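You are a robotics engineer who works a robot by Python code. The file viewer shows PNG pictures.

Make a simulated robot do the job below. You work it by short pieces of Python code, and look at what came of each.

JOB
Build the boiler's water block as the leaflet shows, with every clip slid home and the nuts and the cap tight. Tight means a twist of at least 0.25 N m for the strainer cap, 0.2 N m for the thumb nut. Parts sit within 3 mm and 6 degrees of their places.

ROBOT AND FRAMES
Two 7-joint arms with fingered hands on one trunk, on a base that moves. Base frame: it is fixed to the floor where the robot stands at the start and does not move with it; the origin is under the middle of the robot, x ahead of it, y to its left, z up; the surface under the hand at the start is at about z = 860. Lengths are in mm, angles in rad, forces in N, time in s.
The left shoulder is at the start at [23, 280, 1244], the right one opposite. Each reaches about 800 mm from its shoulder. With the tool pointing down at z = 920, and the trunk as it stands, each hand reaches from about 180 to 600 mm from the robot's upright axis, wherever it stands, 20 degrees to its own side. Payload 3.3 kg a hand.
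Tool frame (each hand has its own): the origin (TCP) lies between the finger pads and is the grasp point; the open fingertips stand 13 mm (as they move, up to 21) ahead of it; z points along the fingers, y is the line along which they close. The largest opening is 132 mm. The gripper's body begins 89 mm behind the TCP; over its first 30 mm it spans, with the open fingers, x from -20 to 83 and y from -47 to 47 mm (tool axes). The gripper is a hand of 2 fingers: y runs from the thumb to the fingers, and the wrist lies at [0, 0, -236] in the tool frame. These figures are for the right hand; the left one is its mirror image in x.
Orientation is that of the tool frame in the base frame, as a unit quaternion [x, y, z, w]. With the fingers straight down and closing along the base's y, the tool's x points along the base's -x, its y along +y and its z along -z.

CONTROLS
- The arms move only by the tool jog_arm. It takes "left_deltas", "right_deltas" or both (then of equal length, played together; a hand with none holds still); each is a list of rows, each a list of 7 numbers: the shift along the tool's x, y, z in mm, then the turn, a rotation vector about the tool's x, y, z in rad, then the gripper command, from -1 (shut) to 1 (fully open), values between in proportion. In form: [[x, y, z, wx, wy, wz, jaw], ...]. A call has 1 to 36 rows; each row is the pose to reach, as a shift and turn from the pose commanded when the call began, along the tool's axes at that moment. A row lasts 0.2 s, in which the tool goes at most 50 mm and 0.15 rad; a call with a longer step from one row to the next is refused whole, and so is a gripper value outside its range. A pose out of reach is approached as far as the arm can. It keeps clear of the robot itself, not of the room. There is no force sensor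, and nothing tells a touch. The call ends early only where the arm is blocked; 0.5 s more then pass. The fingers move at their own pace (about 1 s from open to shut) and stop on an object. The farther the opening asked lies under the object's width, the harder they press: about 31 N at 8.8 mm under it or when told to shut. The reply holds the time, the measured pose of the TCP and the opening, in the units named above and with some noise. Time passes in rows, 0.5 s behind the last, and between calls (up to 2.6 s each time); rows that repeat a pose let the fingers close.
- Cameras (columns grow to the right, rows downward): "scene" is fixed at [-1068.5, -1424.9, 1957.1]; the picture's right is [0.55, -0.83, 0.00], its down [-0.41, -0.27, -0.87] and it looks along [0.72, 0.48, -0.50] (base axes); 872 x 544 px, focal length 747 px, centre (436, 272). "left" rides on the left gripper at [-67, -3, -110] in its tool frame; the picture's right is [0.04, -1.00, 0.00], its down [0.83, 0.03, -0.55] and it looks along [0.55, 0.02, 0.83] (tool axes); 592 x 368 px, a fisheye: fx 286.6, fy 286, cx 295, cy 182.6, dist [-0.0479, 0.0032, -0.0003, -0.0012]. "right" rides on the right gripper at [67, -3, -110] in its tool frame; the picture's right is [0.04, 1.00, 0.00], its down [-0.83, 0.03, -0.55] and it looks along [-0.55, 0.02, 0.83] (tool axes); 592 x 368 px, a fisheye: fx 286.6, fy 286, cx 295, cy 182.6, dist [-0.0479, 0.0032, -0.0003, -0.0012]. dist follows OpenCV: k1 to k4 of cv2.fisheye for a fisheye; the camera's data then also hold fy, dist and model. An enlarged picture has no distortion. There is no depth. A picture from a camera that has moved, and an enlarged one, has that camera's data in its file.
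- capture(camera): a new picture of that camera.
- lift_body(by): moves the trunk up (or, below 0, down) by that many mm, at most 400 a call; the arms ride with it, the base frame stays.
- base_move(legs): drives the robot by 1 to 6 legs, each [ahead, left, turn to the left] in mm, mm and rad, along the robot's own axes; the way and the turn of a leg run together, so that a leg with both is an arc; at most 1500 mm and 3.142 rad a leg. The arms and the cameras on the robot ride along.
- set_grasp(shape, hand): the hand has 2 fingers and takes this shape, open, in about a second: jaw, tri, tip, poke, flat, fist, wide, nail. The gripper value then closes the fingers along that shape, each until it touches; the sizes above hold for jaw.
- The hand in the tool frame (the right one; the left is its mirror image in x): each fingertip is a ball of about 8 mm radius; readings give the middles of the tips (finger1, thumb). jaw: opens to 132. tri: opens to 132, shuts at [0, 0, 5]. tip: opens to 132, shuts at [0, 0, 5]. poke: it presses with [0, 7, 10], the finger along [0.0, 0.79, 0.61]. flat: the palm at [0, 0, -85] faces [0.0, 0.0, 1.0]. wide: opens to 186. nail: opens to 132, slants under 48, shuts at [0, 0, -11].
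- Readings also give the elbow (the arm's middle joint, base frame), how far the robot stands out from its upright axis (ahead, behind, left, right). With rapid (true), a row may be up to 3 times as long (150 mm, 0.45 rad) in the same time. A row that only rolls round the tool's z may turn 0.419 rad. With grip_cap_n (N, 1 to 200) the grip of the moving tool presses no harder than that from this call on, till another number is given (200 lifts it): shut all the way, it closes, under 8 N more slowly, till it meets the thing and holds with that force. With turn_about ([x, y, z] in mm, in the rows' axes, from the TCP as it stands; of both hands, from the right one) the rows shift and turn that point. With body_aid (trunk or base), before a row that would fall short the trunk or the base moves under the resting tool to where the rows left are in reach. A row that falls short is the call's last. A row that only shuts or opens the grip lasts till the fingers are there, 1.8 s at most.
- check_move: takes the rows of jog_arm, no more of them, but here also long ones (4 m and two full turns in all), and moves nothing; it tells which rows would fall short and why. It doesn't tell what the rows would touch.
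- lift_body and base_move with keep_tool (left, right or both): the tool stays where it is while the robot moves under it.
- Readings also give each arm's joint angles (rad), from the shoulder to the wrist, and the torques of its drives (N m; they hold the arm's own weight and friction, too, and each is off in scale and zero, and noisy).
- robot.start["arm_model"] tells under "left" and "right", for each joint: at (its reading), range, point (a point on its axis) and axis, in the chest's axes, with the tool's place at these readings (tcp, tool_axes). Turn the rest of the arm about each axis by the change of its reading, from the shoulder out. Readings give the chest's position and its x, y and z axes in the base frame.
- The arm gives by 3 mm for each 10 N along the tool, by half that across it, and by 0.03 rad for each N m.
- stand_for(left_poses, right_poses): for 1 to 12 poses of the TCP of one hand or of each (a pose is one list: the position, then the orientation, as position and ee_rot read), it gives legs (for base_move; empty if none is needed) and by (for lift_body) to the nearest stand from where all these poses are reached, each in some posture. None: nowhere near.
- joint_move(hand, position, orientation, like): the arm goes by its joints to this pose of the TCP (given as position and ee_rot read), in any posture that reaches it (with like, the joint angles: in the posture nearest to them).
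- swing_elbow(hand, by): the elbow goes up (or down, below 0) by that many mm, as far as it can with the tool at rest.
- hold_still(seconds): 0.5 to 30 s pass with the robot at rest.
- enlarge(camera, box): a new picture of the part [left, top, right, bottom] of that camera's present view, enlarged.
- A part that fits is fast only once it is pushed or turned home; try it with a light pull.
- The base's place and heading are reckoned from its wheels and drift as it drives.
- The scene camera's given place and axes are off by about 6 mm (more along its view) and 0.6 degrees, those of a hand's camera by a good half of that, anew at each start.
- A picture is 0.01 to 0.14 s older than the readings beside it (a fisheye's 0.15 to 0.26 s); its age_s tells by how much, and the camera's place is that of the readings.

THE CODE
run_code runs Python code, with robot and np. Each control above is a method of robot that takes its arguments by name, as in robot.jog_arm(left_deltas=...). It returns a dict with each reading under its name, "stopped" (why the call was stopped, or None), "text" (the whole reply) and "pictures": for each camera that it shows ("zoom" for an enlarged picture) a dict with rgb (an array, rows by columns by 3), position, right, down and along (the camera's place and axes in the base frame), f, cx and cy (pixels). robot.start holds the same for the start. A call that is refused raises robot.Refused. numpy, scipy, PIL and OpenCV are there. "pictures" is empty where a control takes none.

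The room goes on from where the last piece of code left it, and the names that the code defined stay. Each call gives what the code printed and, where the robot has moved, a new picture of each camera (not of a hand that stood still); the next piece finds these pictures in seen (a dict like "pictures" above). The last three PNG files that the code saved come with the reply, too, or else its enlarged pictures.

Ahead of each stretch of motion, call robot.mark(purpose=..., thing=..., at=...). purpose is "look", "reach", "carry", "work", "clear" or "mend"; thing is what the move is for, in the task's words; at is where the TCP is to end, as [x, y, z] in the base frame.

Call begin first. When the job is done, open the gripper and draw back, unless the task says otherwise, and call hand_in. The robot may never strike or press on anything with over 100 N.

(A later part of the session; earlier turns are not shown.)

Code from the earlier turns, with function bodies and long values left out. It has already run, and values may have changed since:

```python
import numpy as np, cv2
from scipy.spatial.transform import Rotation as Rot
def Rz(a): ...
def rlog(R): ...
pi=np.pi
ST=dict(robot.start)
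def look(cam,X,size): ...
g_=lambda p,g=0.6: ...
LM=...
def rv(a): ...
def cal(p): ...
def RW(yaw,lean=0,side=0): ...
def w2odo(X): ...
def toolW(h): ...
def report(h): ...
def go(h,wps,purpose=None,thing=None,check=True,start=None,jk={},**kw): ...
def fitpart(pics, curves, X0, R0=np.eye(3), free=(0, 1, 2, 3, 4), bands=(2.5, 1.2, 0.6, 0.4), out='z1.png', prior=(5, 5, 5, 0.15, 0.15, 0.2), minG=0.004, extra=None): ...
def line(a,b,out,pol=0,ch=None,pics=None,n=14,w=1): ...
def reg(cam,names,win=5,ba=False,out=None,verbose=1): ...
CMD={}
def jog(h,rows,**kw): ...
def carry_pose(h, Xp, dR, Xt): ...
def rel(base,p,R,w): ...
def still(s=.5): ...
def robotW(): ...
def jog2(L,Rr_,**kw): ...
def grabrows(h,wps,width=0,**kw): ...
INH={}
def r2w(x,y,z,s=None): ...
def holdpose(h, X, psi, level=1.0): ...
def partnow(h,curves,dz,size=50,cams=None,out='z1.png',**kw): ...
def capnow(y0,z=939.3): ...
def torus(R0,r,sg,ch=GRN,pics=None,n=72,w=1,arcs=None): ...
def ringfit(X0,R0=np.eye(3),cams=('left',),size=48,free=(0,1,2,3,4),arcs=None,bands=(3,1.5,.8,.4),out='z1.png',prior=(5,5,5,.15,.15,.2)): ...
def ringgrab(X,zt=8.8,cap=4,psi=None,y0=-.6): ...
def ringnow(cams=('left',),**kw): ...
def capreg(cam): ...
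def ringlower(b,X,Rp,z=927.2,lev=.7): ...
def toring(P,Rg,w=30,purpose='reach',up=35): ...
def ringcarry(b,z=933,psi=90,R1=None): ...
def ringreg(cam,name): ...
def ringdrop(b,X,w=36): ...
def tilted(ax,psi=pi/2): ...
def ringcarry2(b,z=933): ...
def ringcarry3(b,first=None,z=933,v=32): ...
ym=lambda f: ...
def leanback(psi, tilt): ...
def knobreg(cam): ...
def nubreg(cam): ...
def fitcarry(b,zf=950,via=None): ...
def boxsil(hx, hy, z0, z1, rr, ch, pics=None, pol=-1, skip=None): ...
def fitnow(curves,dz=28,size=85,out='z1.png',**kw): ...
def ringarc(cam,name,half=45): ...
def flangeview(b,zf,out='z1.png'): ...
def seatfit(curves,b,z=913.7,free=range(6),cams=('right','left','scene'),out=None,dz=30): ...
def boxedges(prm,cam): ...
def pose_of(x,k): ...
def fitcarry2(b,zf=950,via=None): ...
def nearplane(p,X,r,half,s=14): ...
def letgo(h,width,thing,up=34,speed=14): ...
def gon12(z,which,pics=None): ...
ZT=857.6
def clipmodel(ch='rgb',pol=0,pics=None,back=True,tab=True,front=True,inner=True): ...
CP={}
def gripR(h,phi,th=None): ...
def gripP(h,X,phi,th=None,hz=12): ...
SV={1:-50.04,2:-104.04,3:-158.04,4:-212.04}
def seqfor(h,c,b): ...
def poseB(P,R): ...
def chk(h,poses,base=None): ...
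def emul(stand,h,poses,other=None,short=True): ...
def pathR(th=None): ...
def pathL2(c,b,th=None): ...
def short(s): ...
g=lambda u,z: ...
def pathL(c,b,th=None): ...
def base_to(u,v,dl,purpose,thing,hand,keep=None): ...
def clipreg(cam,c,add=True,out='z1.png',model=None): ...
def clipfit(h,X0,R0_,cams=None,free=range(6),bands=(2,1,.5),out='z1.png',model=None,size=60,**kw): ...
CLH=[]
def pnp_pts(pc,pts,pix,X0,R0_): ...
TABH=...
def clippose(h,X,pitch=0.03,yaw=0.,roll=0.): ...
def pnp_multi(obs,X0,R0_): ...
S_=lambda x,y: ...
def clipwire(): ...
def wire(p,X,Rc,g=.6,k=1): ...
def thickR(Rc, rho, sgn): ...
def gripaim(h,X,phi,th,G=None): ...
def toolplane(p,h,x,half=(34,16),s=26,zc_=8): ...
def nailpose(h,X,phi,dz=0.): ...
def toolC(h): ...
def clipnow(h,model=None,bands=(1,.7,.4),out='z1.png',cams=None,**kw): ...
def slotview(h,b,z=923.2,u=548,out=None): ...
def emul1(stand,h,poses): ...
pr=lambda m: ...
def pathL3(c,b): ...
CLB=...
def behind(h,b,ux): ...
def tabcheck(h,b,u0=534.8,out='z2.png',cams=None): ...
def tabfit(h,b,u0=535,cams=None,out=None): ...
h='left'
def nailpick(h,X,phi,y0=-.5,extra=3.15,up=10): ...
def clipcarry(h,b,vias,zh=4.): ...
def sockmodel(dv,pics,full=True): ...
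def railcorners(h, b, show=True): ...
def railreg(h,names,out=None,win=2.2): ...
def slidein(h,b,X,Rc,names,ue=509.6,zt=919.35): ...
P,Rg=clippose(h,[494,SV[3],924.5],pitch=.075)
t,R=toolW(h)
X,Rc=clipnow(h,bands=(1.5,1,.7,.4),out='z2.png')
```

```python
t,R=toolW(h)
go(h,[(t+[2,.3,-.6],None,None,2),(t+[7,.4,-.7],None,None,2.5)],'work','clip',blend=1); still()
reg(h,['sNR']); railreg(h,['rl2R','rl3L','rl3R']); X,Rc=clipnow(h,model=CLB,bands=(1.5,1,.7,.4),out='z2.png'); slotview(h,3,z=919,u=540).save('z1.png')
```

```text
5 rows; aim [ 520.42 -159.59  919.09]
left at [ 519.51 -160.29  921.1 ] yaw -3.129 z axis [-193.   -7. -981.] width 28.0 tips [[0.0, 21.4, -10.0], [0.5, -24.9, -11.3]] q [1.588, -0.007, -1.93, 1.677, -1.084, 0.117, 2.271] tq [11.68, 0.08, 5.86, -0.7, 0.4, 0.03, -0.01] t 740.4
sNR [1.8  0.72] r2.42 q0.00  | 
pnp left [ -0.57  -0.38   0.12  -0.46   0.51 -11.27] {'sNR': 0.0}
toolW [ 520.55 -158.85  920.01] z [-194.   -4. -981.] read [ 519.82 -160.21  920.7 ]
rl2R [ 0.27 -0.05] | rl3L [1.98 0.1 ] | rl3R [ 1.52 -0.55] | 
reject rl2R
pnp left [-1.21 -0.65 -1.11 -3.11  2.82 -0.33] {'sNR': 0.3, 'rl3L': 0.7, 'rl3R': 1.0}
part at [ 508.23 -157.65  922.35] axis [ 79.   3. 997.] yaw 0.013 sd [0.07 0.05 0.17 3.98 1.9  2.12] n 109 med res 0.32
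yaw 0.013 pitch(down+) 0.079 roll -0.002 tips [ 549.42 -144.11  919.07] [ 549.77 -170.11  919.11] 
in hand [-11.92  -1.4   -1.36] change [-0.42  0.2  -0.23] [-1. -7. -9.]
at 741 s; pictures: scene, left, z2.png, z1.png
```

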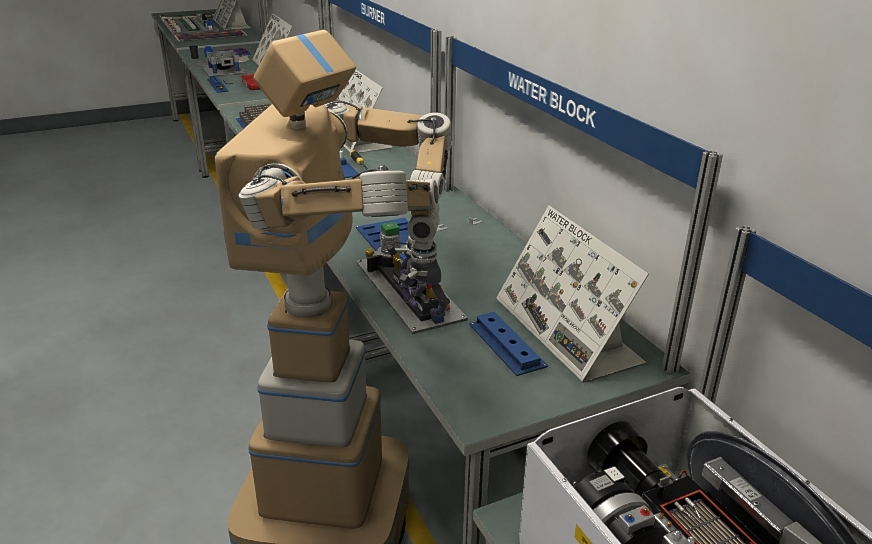

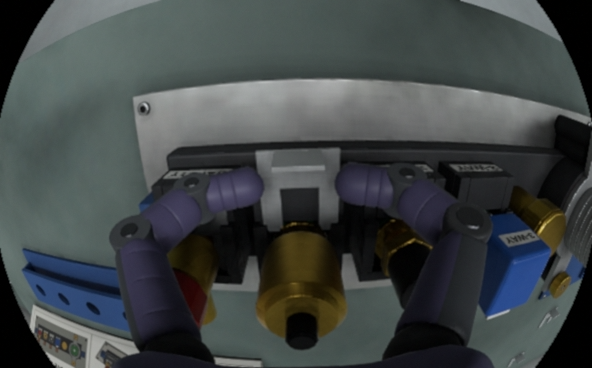

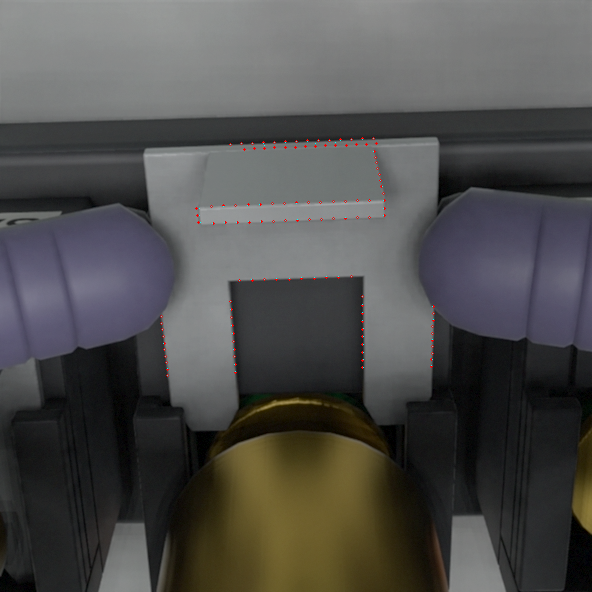

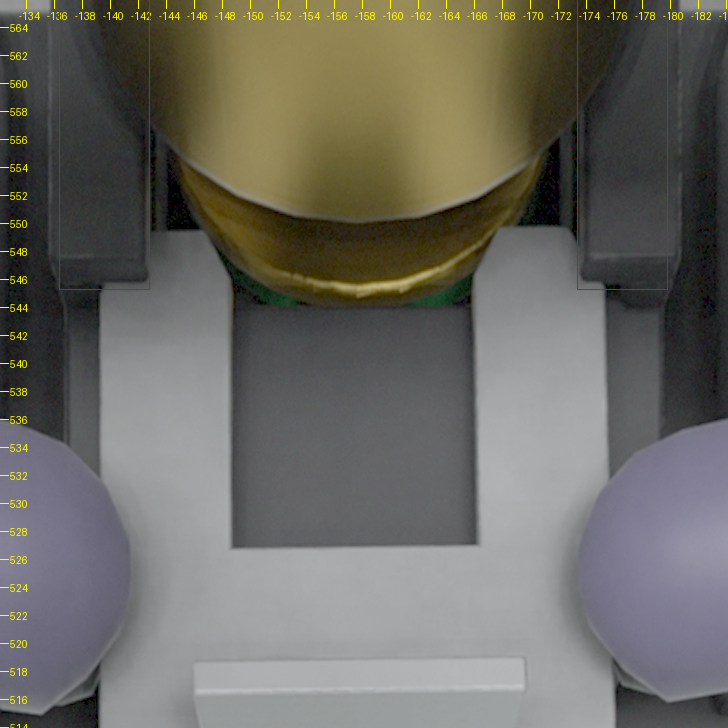

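```python
tip=X+Rc@[41.5,0,0]; dR=rv([0,-.035,-.01]); P,Rg=carry_pose(h,tip,dR,tip+[3.2,-.7,0])
go(h,[(P,Rg,None,2)],'work','clip',wmax=.03)
behind(h,3,511.4)
reg(h,['sNR']); railreg(h,['rl3L','rl3R'])
g_(cal(look(h,[525,SV[3],920],80)),.6).save('z1.png')
```

```text
3 rows; aim [ 522.88 -159.35  917.64]
left at [ 523.12 -160.33  918.7 ] yaw -3.138 z axis [-158.    0. -987.] width 28.0 tips [[0.0, 21.4, -10.0], [0.5, -24.9, -11.3]] q [1.595, -0.03, -1.939, 1.669, -1.1, 0.099, 2.274] tq [12.84, 0.6, 5.98, -0.81, 0.13, -0.25, 0.02] t 741.7
left at [ 499.65 -157.84  920.4 ] yaw -3.140 z axis [    3.    -3. -1000.] width 0.0 tips [[0.2, 3.1, -11.6], [0.3, -8.4, -12.5]] q [1.639, -0.188, -1.953, 1.772, -1.173, -0.024, 2.522] tq [11.39, -0.29, 5.95, -0.47, -0.01, -0.05, -0.01] t 746.9
sNR [1.2  0.85] r2.39 q0.00  | 
pnp left [-0.31 -0.28  0.05 -0.28  0.24 -8.52] {'sNR': 0.0}
toolW [ 499.54 -158.51  917.76] z [    0.    -3. -1000.] read [ 499.65 -157.84  920.4 ]
rl3L [-0.17 -1.25] | rl3R [-0.48 -0.75] | 
pnp left [-1.31  0.18  1.16 -0.31 -0.15 -3.33] {'sNR': 0.1, 'rl3L': 0.4, 'rl3R': 0.5}
at 747 s; pictures: scene, left, z1.png
```

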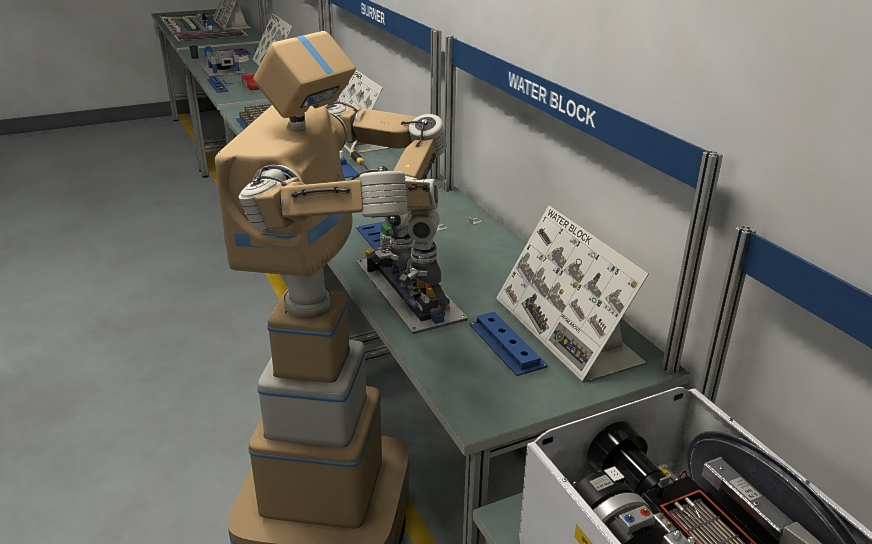

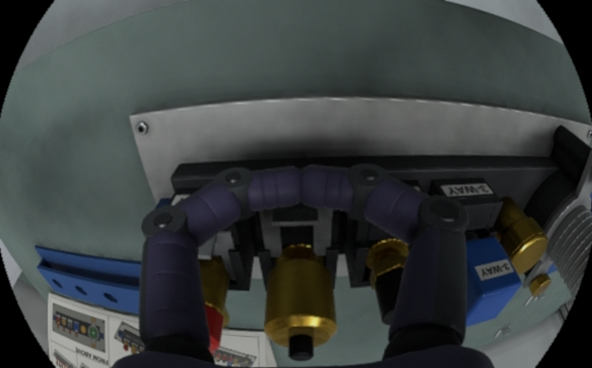

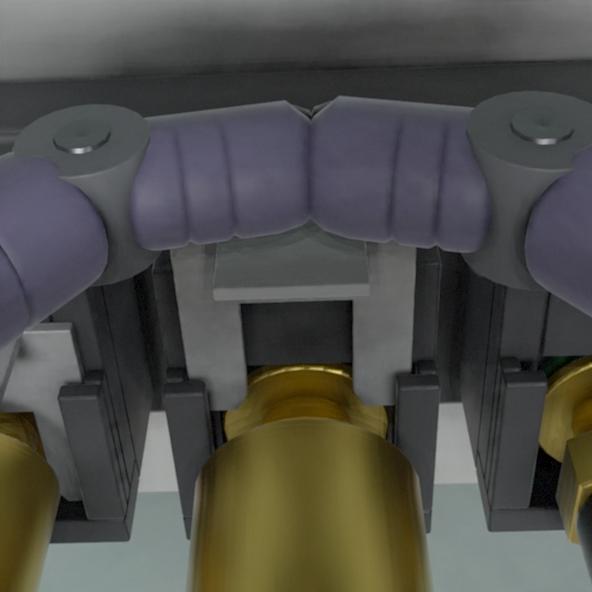

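```python
def pushhome(h,b,ue=532.5,z=920.2,names=None):
    t,R=toolW(h); fy=(ST[h+'_fingertips'][0][1]+ST[h+'_fingertips'][1][1])/2; v=SV[b]-(R@[0,fy,0])[1]; tq0=np.array(ST[h+'_joint torques'])
    go(h,[([t[0]+3,v,z],None,None,4),([524,v,z],None,None,5),([ue,v,z],None,None,3)],'work','clip',blend=[2,0]); still()
    print('torque change',np.array(ST[h+'_joint torques'])-tq0); reg(h,['sNR','sNL']); tabfit(h,b,u0=536.3,out='z1.png')
pushhome(h,3); tabcheck(h,3,u0=535.5,cams=('left','right','scene'))
```

```text
11 rows; aim [ 532.5  -160.69  920.2 ]
left at [ 528.3  -160.77  922.5 ] yaw 3.142 z axis [   -1.    -2. -1000.] width 0.0 tips [[0.1, 4.8, -10.8], [0.3, -8.4, -12.5]] q [1.651, -0.124, -1.967, 1.724, -1.155, 0.009, 2.41] tq [13.51, 3.11, 2.99, -2.98, -2.16, -1.37, -0.04] t 749.5
torque change [ 2.2   3.25 -2.98 -2.53 -2.23 -1.3  -0.02]
sNR [0.77 0.26] r2.42 q0.00  | sNL [-0.18 -6.  ] r1.87 q0.15 DROPPED | 
pnp left [-0.24 -0.1   0.01 -0.1   0.21 -4.86] {'sNR': 0.0}
toolW [ 528.62 -160.7   921.91] z [   -3.    -2. -1000.] read [ 528.44 -160.8   922.5 ]
part at [ 535.91 -158.52  918.95] axis [   0.    0. 1000.] yaw 0.045 sd [0.04 0.06 9.2 ] n 19 med res 1.11
at 750 s; pictures: scene, left, z1.png, z2.png
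```

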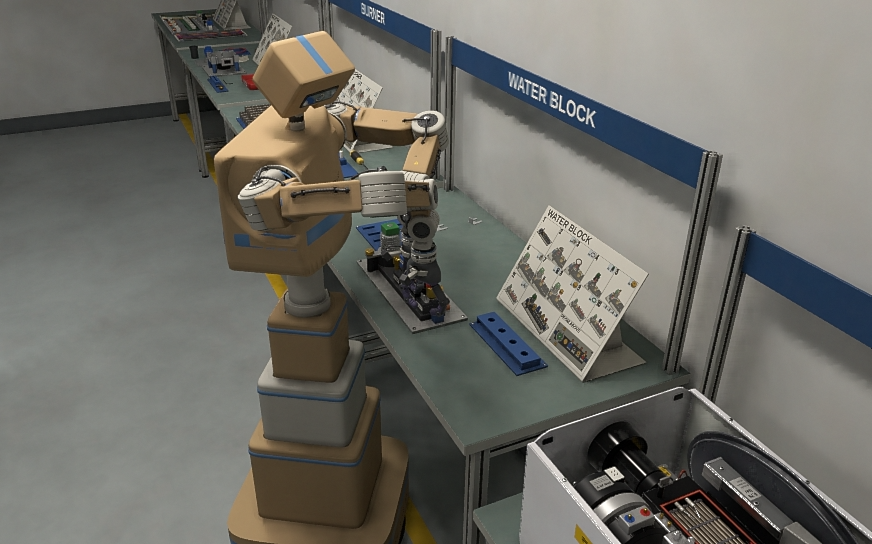

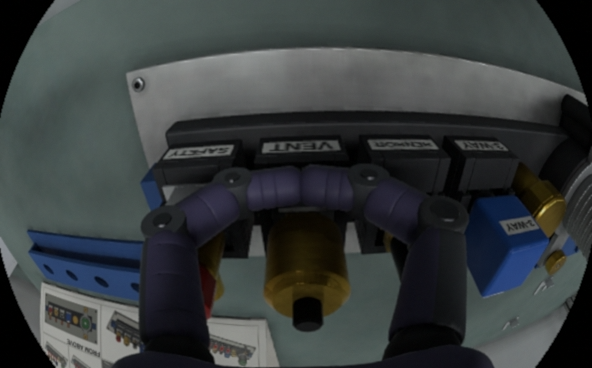

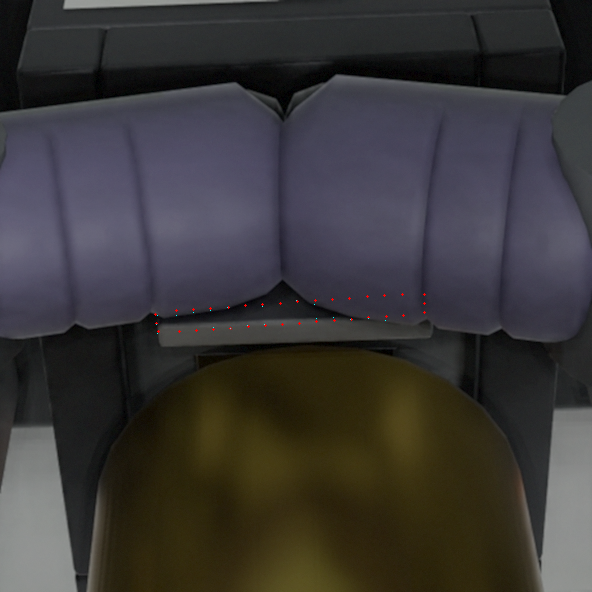

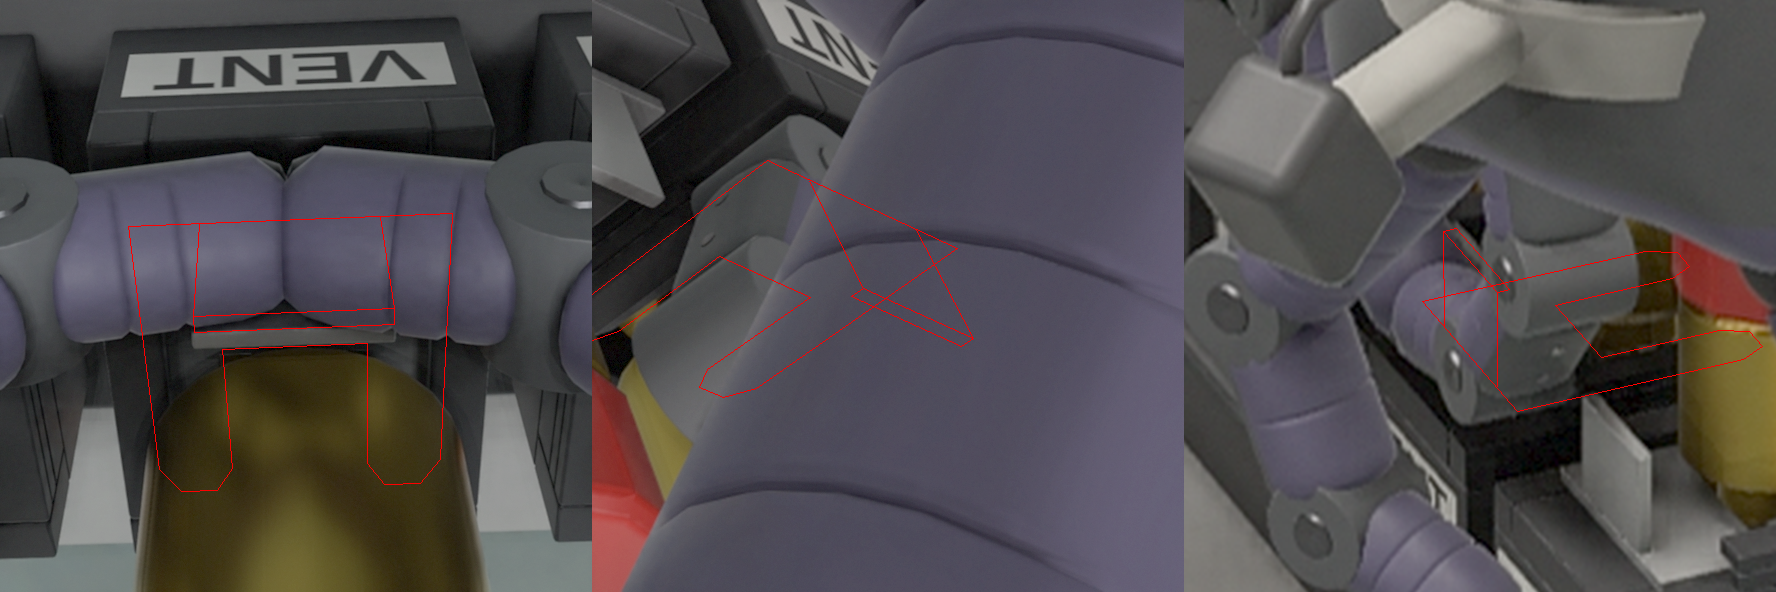

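```python
def toclip(h,c,via):
    t,R=toolW(h); Pn,Rn=nailpose(h,*CP[c])
    wps=[(t+[-20,0,2],None,None,10),([t[0]-22,t[1],1000],None,30,30),([560,t[1]+10,1003],None,39,35)]+[(np.array(p,float),None,None,42) for p in via]+[(Pn+[-8,-10,62],Rn,None,42),(Pn+[0,0,10],None,None,16)]
    go(h,wps,'reach','clip',blend=[8,14,30]+[50]*len(via)+[22]); still()
    reg(h,['tS2','sFL']); X,phi,p=clipreg(h,c,model=CLH+TABH); t,R=toolC(h); print('in tool',R.T@(X-t),ST[h+'_fingertips']); return X,phi
X,phi=toclip(h,2,[[680,-50,995]])
tabcheck('right',3,u0=534.8,cams=('right','scene'))
```

```text
23 rows; aim [809.41 279.18 867.6 ]
left at [810.51 281.26 867.1 ] yaw -3.028 z axis [    0.     0. -1000.] width 36.6 tips [[-0.5, 28.1, -10.5], [0.1, -28.0, -11.7]] q [1.571, 1.321, -2.15, 1.524, -0.983, 0.023, 0.901] tq [7.09, -0.65, 4.98, -0.52, -0.07, -0.12, 0.02] t 755.5
tS2 [-0.55  0.93] r1.67 q0.00  | sFL [5. 5.] r2.21 qnan DROPPED | 
pnp left [ 0.22 -0.59  0.27 -0.54 -0.11  4.24] {'tS2': 0.0}
toolW [809.92 280.45 867.53] z [   -2.    -1. -1000.] read [810.49 281.49 867.  ]
part at [799.8  280.   861.27] axis [   0.    0. 1000.] yaw 0.117 sd [0.07 0.04 0.11 1.34] n 142 med res 0.33
in tool [-10.09  -0.77   6.29] [[-0.5, 28.1, -10.5], [0.1, -28.0, -11.7]]
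at 756 s; pictures: scene, left, z1.png, z2.png
```

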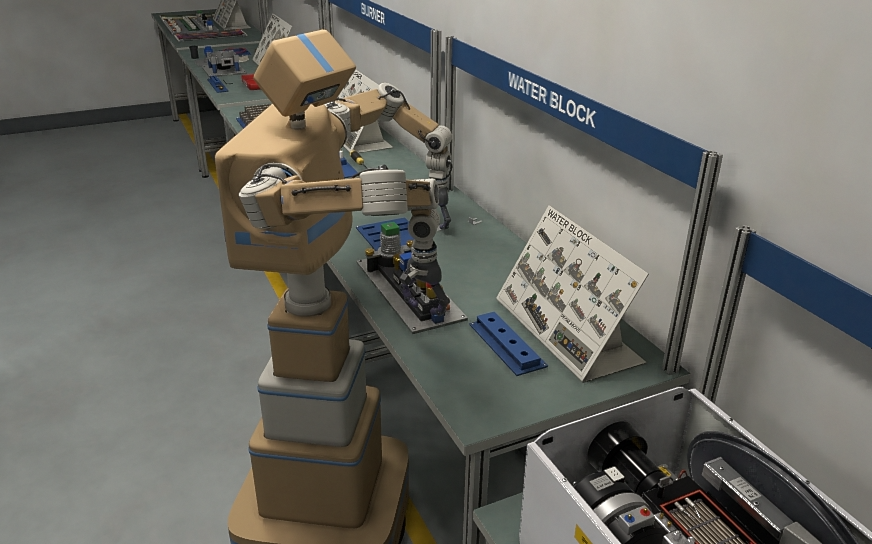

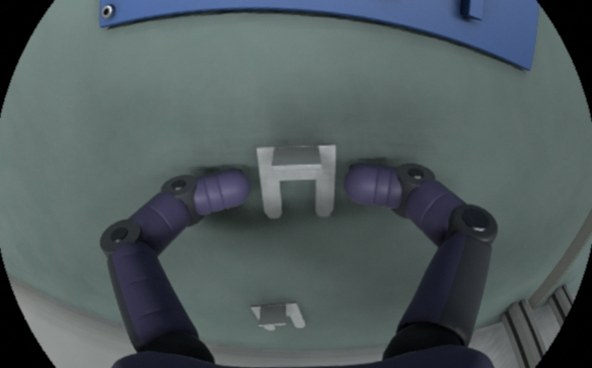

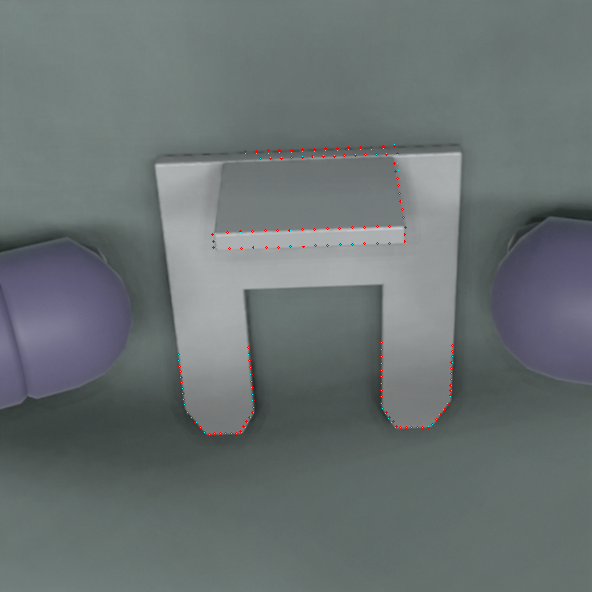

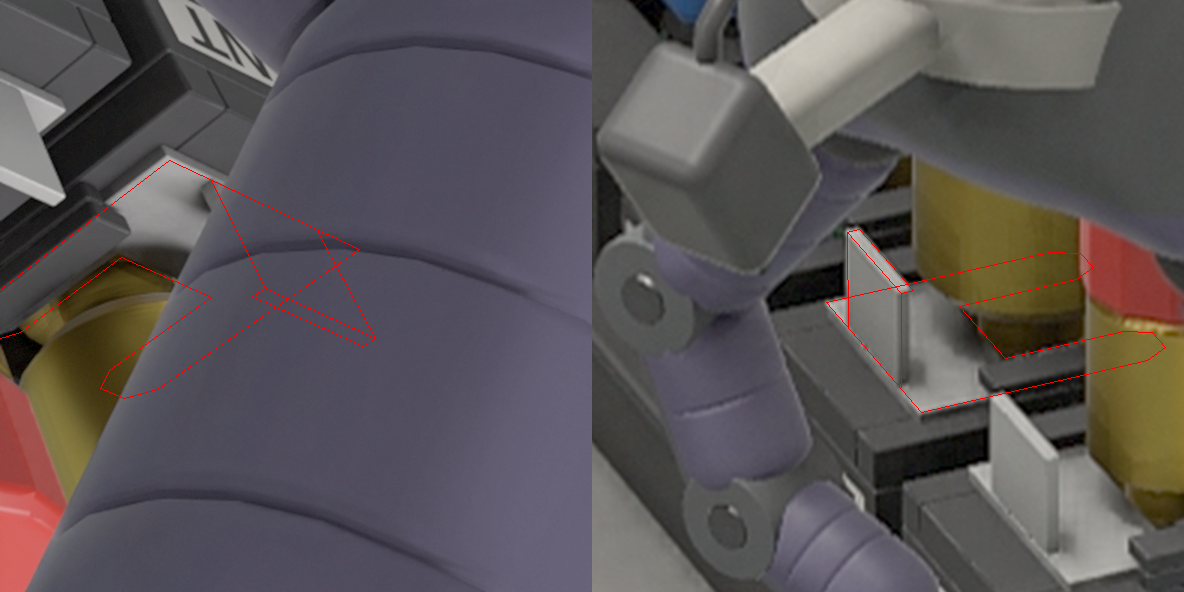

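```python
X,Rc=nailpick('left',X,phi,up=12)
```

```text
7 rows; aim [808.6  280.53 858.12]
left at [809.78 280.19 859.  ] yaw -3.026 z axis [   -2.    -1. -1000.] width 23.6 tips [[0.0, 20.9, -10.7], [0.1, -16.6, -10.7]] q [1.541, 1.307, -2.154, 1.51, -0.951, 0.024, 0.902] tq [7.17, -0.76, 5.02, -1.08, 0.03, 0.01, -0.03] t 758.3
actual-commanded [-1.24 -4.23  0.72] [-2.5   6.75  3.49]
left at [810.31 280.29 871.7 ] yaw -3.026 z axis [   -2.    -1. -1000.] width 11.9 tips [[0.0, 20.9, -10.7], [0.3, -5.0, -11.1]] q [1.578, 1.332, -2.138, 1.532, -1.004, 0.019, 0.897] tq [6.88, -0.83, 5.2, -0.9, 0.01, -0.03, 0.02] t 760.0
part at [805.18 282.69 866.93] axis [-474. -130.  871.] yaw 0.139 sd [1.83 0.52 3.45 7.08 2.44 4.38] n 56 med res 0.13
yaw 0.139 pitch(down+) -0.511 roll 0.064 tips [838.84 300.49 887.94] [843.23 274.9  886.5 ] 
in hand [-5.13 -1.7   4.06] change [ 3.67 -1.2   6.56] [ 68. 511. -42.]
at 760 s; pictures: scene, left, z1.png
```

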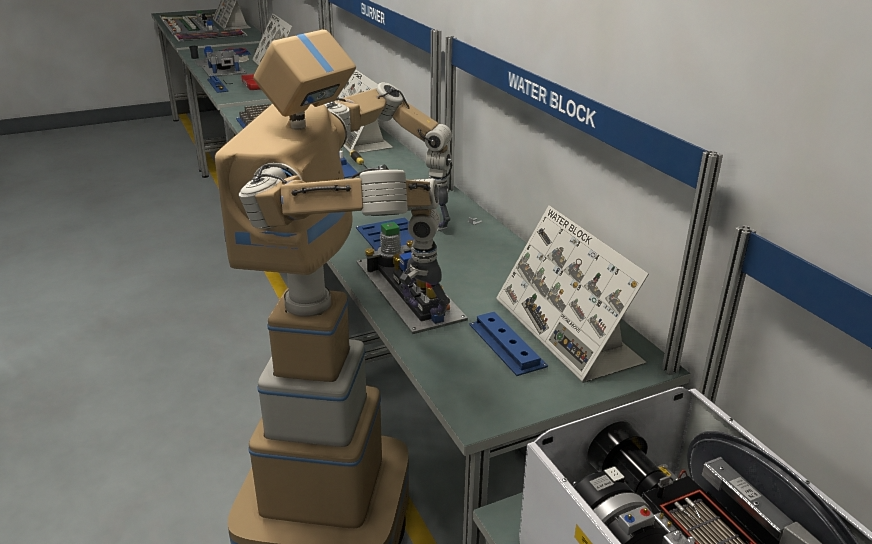

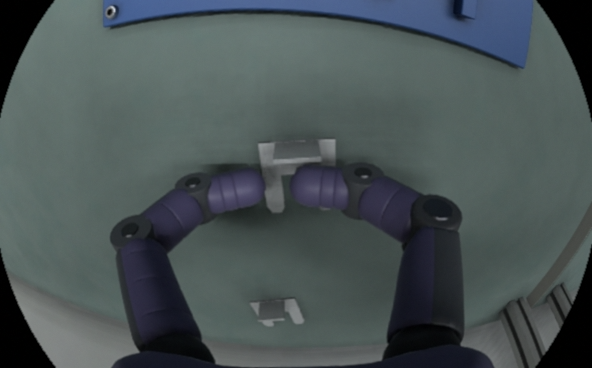

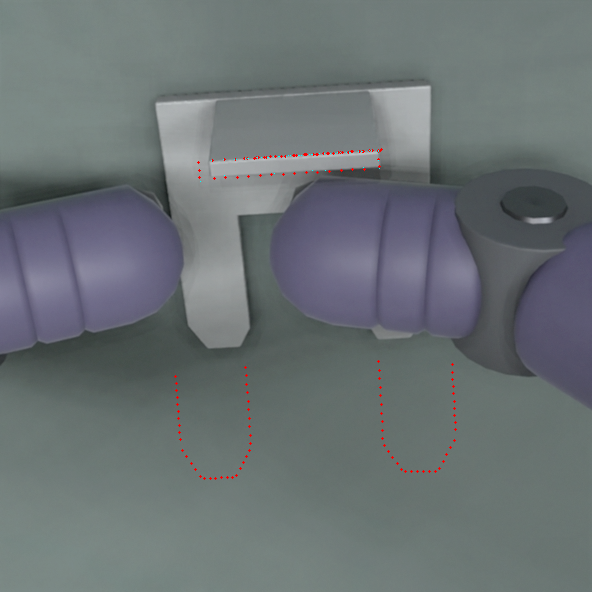

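```python
CP[2]=(np.array([800.3,279.8,ZT+2.05]),.117)
def naildown(h,X,phi,purpose='reach',y0=-.5,extra=4.6,width=39,pre=False):
    t,R=toolC(h); sx=-1 if h=='left' else 1; want=np.array([sx*9.2+.4,y0,0]); Rn=RW(phi+(pi if h=='left' else 0)); P=X-Rn@want; P[2]=X[2]-extra
    wps=([(t+[0,0,-1],None,width,4)] if pre else [])+[(P+[0,0,4.5],Rn,width,4),(P,None,None,2.5)]
    go(h,wps,purpose,'clip',start=(t,R),blend=0); still(); t,R=toolC(h)
    Xn,Rc=fitpart([look(h,X+Rz(phi)@[18,0,3],70)],CLH+TABH,t+R@(want+[0,0,-2.5]),Rz(phi),free=(0,1,2,5),bands=(2,1,.7,.4)); print('in tool',R.T@(Xn-t),ST[h+'_fingertips'],ST[h+'_joint torques']); INH[h]=(R.T@(Xn-t),R.T@Rc); return Xn,Rc
def nailshut(h,up=12,purpose='carry'):
    base=CMD[h]; robot.mark(purpose='reach' if purpose!='mend' else purpose,thing='clip',at=[float(x) for x in w2odo(base[0])])
    jog(h,[[0,0,0,0,0,0,-1.]],grip_cap_n=5); report(h)
    if not 26.5<ST[h+'_width']<32: print('NOT ON THE EDGES'); return None,None
    base=CMD[h]; rows=[rel(base,base[0]+[0,0,z],base[1],0) for z in(3,up,up)]
    robot.mark(purpose=purpose,thing='clip',at=[float(x) for x in w2odo(base[0]+[0,0,up])]); jog(h,rows); still(); report(h)
    return clipnow(h,bands=(1.5,1,.7,.4))
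X,Rc=fitpart([look(h,CP[2][0]+[10,0,3],70)],[line([0,-17,0],[0,17,0],[-1,0,0],0,None),line([1,17.9,0],[12,17.9,0],[0,1,0],-1,None),line([1,-17.9,0],[12,-17.9,0],[0,-1,0],-1,None)]+CLH[5:]+TABH[:2],CP[2][0]+[0,0,1],Rz(.117),free=(0,1,2,5),bands=(2,1,.5),out='z2.png',prior=(5,5,1.5,.1,.1,.1))
t,R=toolC(h); print(R.T@(X-t))
```

```text
part at [799.69 281.4  860.46] axis [   0.    0. 1000.] yaw 0.136 sd [0.07 0.03 0.12 1.4 ] n 102 med res 0.25
[-10.71  -1.02  10.54]
at 760 s; pictures: z2.png
```

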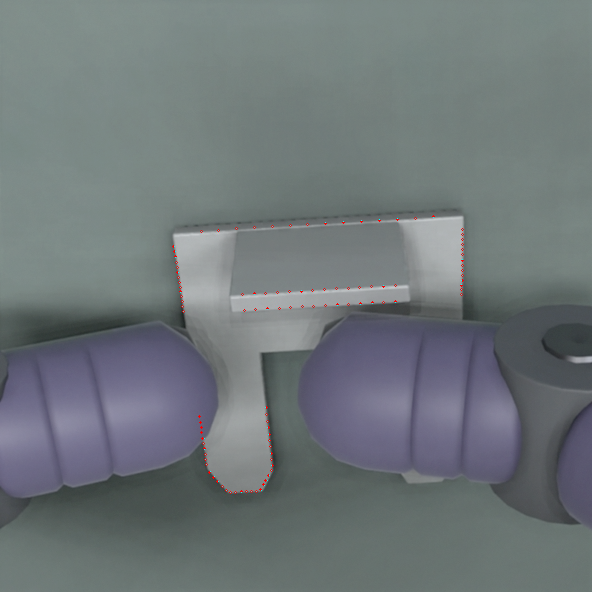

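```python
import inspect
h='left'
X,Rc=naildown(h,X,0.136,purpose='mend',pre=True); print(X,Rot.from_matrix(Rc).as_euler('ZYX'))
```

```text
8 rows; aim [808.48 282.09 855.86]
left at [807.56 279.93 856.1 ] yaw -3.010 z axis [    9.     3. -1000.] width 37.5 tips [[0.3, 26.3, -10.8], [-1.0, -29.2, -10.7]] q [1.524, 1.312, -2.143, 1.52, -0.941, 0.005, 0.923] tq [5.89, -0.03, 4.57, -1.67, -0.02, -0.01, -0.02] t 763.0
part at [800.19 280.24 860.41] axis [   0.    0. 1000.] yaw 0.138 sd [0.07 0.04 0.11 1.31] n 142 med res 0.35
in tool [-9.13 -1.38 -4.38] [[0.3, 26.3, -10.8], [-0.8, -26.7, -12.7]] [6.46, 0.29, 3.96, -1.36, -0.04, -0.21, -0.04]
[800.19 280.24 860.41] [0.14 0.   0.  ]
at 764 s; pictures: scene, left, z1.png
```

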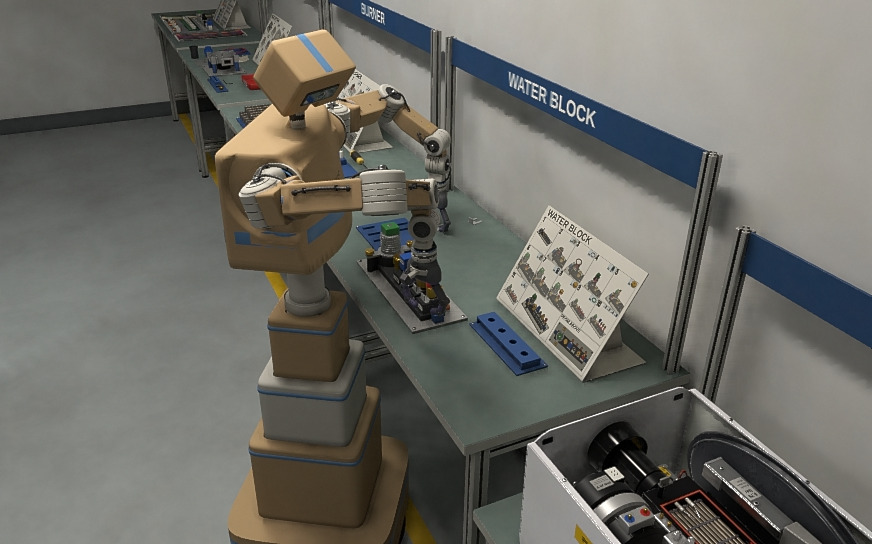

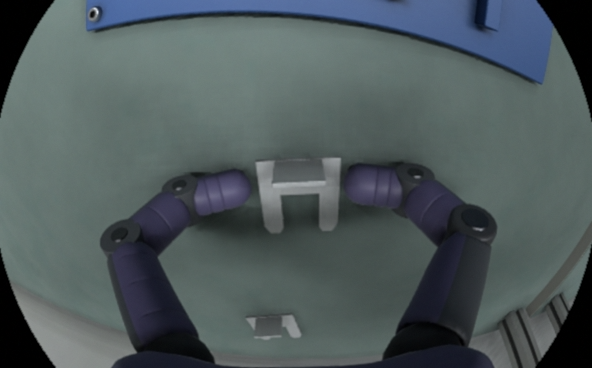

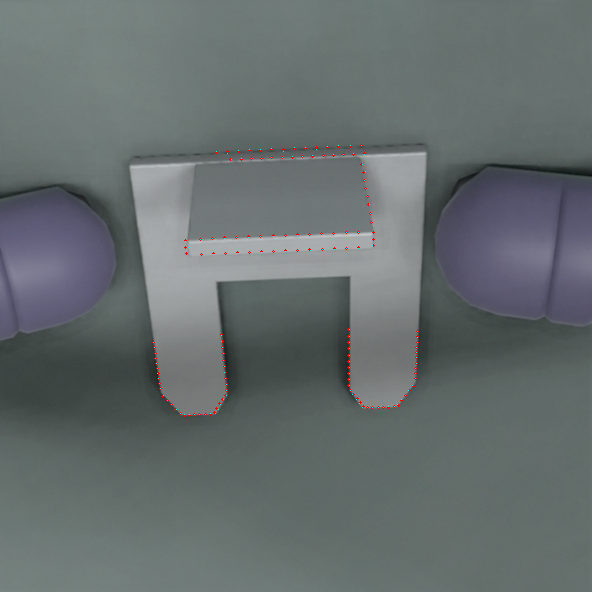

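```python
X,Rc=nailshut(h)
```

```text
left at [807.78 279.96 856.1 ] yaw -3.010 z axis [    9.     3. -1000.] width 31.5 tips [[0.1, 22.9, -11.1], [-0.1, -23.7, -11.5]] q [1.524, 1.312, -2.143, 1.52, -0.941, 0.007, 0.923] tq [5.82, -0.14, 4.24, -1.0, -0.1, -0.18, 0.06] t 764.2
left at [806.62 280.64 867.4 ] yaw -3.010 z axis [    9.     5. -1000.] width 28.7 tips [[-0.1, 21.6, -10.2], [0.2, -24.7, -10.7]] q [1.557, 1.335, -2.128, 1.546, -0.988, -0.002, 0.923] tq [7.43, -0.76, 5.17, -1.28, -0.09, -0.07, -0.05] t 765.6
part at [800.76 280.96 869.81] axis [   1.    2. 1000.] yaw 0.133 sd [0.1  0.05 0.14 2.34 1.3  1.46] n 142 med res 0.38
yaw 0.133 pitch(down+) 0.001 roll -0.002 tips [840.17 299.34 869.75] [843.62 273.57 869.79] 
in hand [-9.1  -1.53 -3.43] change [ 0.03 -0.15  0.95] [-5. -2.  6.]
at 766 s; pictures: scene, left, z1.png
```

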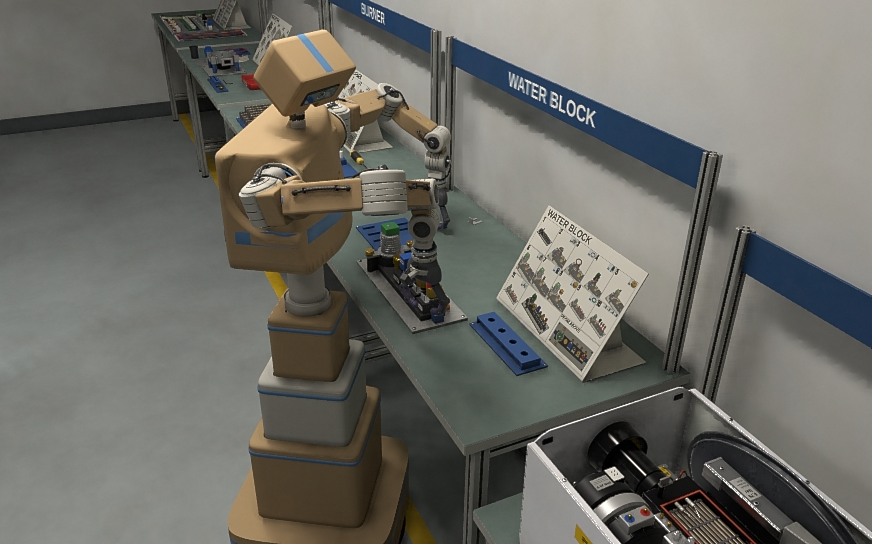

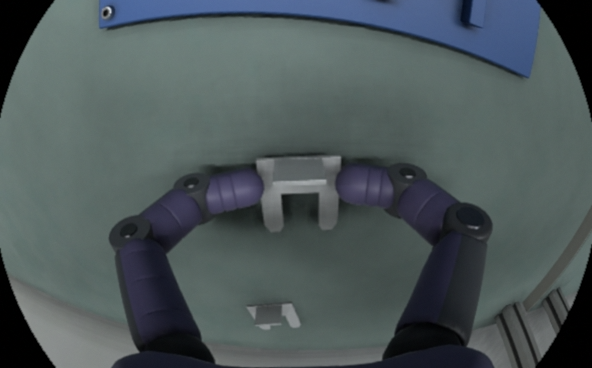

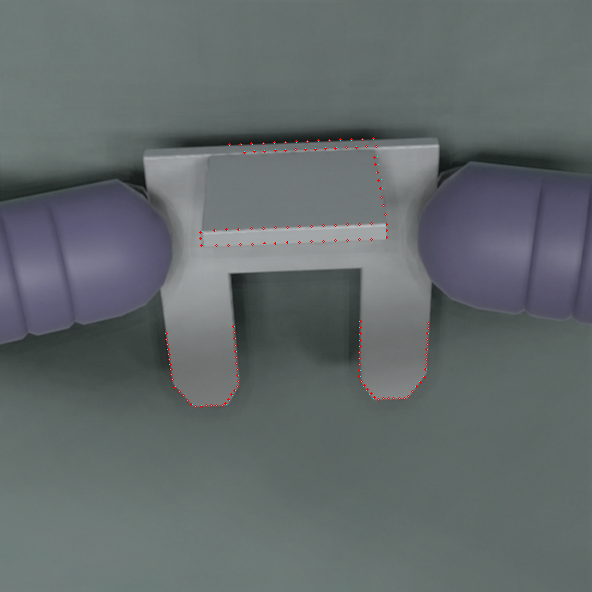

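```python
def clipcarry2(h,b,vias,zt=922.6,pitch=.07,u=497.5):
    t,R=toolW(h); P,Rg=clippose(h,[u,SV[b],zt+41.5*pitch],pitch=pitch); dR=rlog(Rg@R.T)
    wps=[(t+[0,0,16],None,None,12)]+[(np.array(p,float),rv(dR*f)@R,None,38) for p,f in vias]
    wps+=[([P[0]+40,P[1],1000],Rg,None,36),([P[0]-9,P[1],994],None,None,24),(P+[-6,0,14],None,None,22),(P,None,None,8)]
    go(h,wps,'carry','clip',blend=[8]+[50]*len(vias)+[20,10,5]); still()
print([k for k in LM if k.startswith('rl') or k.startswith('s')])
print({k:LM[k] for k in LM if k.startswith('rl')})
t,R=toolW(h); P,Rg=clippose(h,[497.5,SV[2],922.6+2.9],pitch=.07); print(P, t)
```

```text
['sNR', 'sFR', 'sNL', 'sFL', 'studN', 'studF', 'shaft', 'str', 'rl1L', 'rl1R', 'rl2L', 'rl2R', 'rl3L', 'rl3R', 'rl4L', 'rl4R']
{'rl1L': array([545.3 , -31.54, 923.2 ]), 'rl1R': array([545.3 , -68.54, 923.2 ]), 'rl2L': array([545.3 , -85.54, 923.2 ]), 'rl2R': array([ 545.3 , -122.54,  923.2 ]), 'rl3L': array([ 545.3 , -139.54,  923.2 ]), 'rl3R': array([ 545.3 , -176.54,  923.2 ]), 'rl4L': array([ 545.3 , -193.54,  923.2 ]), 'rl4R': array([ 545.3 , -230.54,  923.2 ])}
[ 506.37 -105.55  921.5 ] [808.31 280.65 866.92]
at 766 s; pictures: none, as the robot has not moved
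```

```python
clipcarry2(h,2,[([760,150,960],.3),([660,-60,1003],.75)])
reg(h,['sNR','sNL']); railreg(h,['rl2L','rl2R','rl1R','rl3L'],out='z3.png'); X,Rc=clipnow(h,bands=(1.5,1,.7,.4)); slotview(h,2,z=919,u=540).save('z2.png')
```

```text
24 rows; aim [ 506.37 -105.55  921.5 ]
left at [ 506.06 -104.12  923.  ] yaw -3.138 z axis [ -63.    2. -998.] width 28.2 tips [[0.5, 20.4, -10.6], [0.2, -24.7, -10.7]] q [1.627, 0.003, -1.957, 2.004, -1.147, -0.079, 2.539] tq [9.96, -0.88, 5.76, -1.02, 0.06, -0.08, -0.04] t 771.5
sNR [1.07 0.94] r2.39 q0.03  | sNL [0.71 1.25] r2.27 q0.04  | 
pnp left [-0.81 -0.55  0.01 -1.12  0.72 -1.15] {'sNR': 0.0, 'sNL': 0.0}
toolW [ 506.8  -104.16  923.15] z [ -67.    1. -998.] read [ 505.92 -104.45  922.8 ]
rl2L [-0.12  0.  ] | rl2R [ 0.33 -0.1 ] | rl1R [-0.12  0.05] | rl3L [-0.08  0.2 ] | 
pnp left [-0.9  -0.62 -0.01 -0.94  0.15 -1.19] {'sNR': 0.1, 'sNL': 0.2, 'rl2L': 0.8, 'rl2R': 2.2, 'rl1R': 0.8, 'rl3L': 1.2}
part at [ 498.16 -102.66  927.21] axis [ 87.   5. 996.] yaw -0.000 sd [0.09 0.04 0.15 2.44 1.26 1.4 ] n 141 med res 0.40
yaw -0.000 pitch(down+) 0.087 roll -0.005 tips [539.5  -89.67 923.53] [ 539.5  -115.67  923.66] 
in hand [-8.86 -1.55 -3.46] change [ 0.24 -0.02 -0.03] [ -0. -13.   1.]
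at 772 s; pictures: scene, left, z3.png, z1.png, z2.png
```

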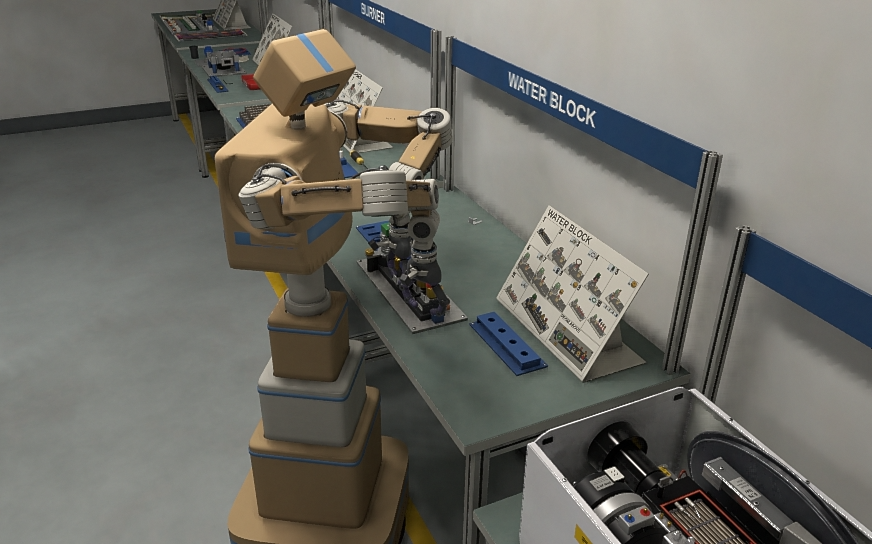

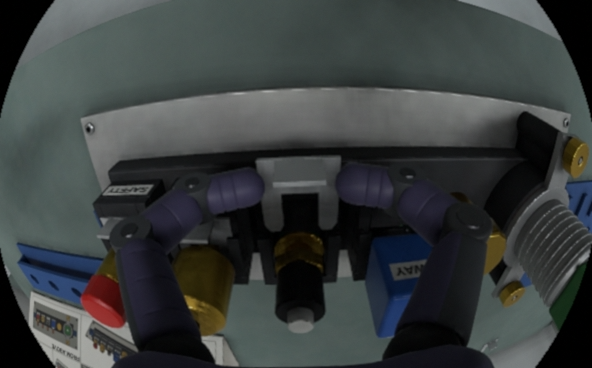

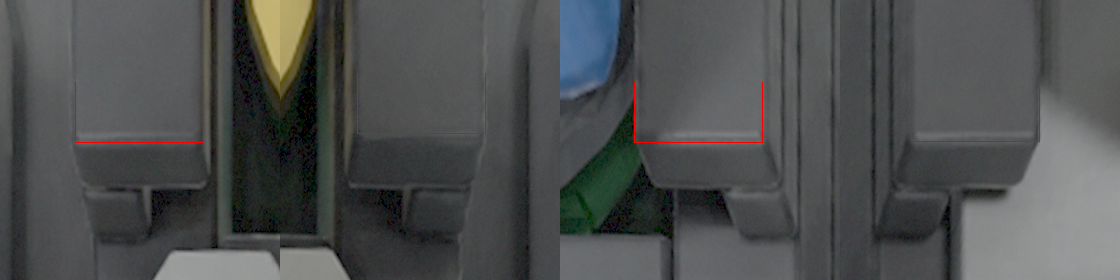

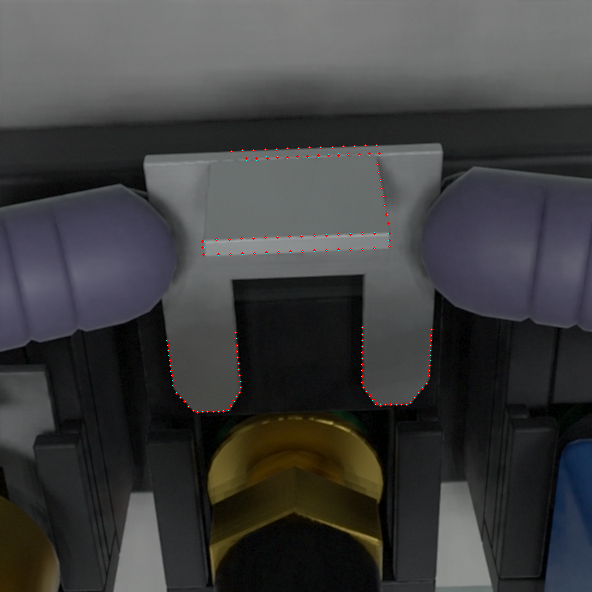

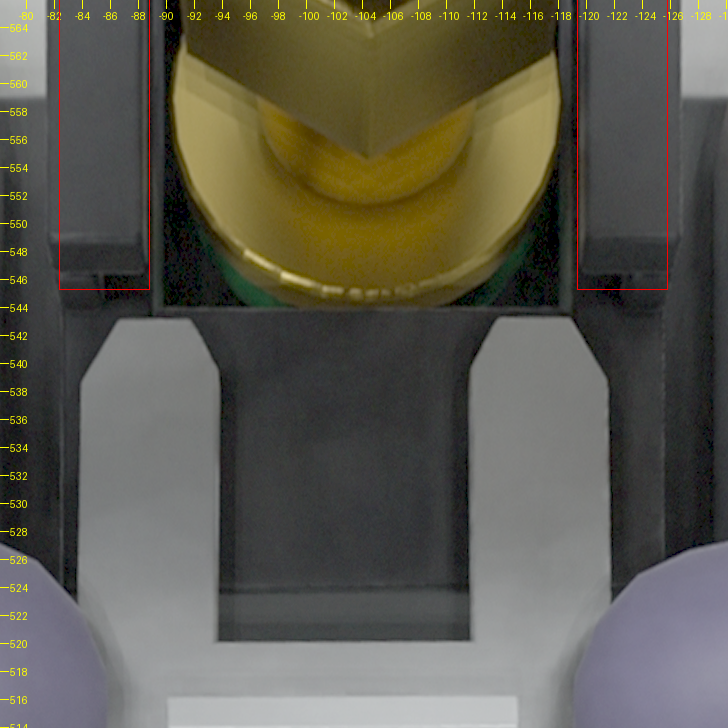

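```python
t,R=toolC(h); P,Rg=clippose(h,[501.5,SV[2],922.5],pitch=.07); print(t,P,CMD[h][0])
go(h,[(P+[-1.5,0,.6],Rg,None,2.5),(P,None,None,1.5)],'work','clip',start=(t,R),blend=1); still()
reg(h,['sNR','sNL']); railreg(h,['rl2L','rl2R','rl1R','rl3L']); X,Rc=clipnow(h,bands=(1.5,1,.7,.4)); slotview(h,2,z=919,u=540).save('z2.png')
```

```text
[ 506.77 -104.2   923.16] [ 510.18 -105.56  918.59] [ 507.66 -101.59  923.02]
5 rows; aim [ 510.18 -105.56  918.59]
left at [ 510.74 -107.64  918.4 ] yaw -3.140 z axis [ -45.    3. -999.] width 28.2 tips [[0.5, 20.4, -10.6], [0.2, -24.7, -10.7]] q [1.618, -0.016, -1.969, 1.979, -1.154, -0.091, 2.538] tq [10.07, -0.03, 5.02, -0.48, 0.11, -0.13, -0.06] t 773.2
sNR [ 0.82 -0.83] r2.39 q0.04  | sNL [0.81 0.01] r1.67 q0.13 DROPPED | 
pnp left [-0.21  0.42 -0.29  0.74  0.29 -2.89] {'sNR': 0.0}
toolW [ 509.85 -106.31  918.14] z [ -47.    6. -999.] read [ 510.77 -107.5   918.3 ]
rl2L [-1.77  0.05] | rl2R [-1.92 -0.15] | rl1R [-1.77 -0.2 ] | rl3L [-1.92 -0.1 ] | 
reject sNR
pnp left [ 1.51  0.22 -0.34  0.87 -0.6   0.04] {'rl2L': 1.2, 'rl2R': 0.5, 'rl1R': 0.7, 'rl3L': 0.2}
part at [ 502.96 -104.83  921.99] axis [ 62.  -2. 998.] yaw 0.001 sd [0.09 0.04 0.14 2.47 1.26 1.4 ] n 140 med res 0.39
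yaw 0.001 pitch(down+) 0.062 roll 0.002 tips [544.37 -91.8  919.43] [ 544.39 -117.8   919.38] 
in hand [-8.89 -1.51 -3.43] change [-0.03  0.04  0.03] [ 2.  5. -1.]
at 774 s; pictures: scene, left, z1.png, z2.png
```

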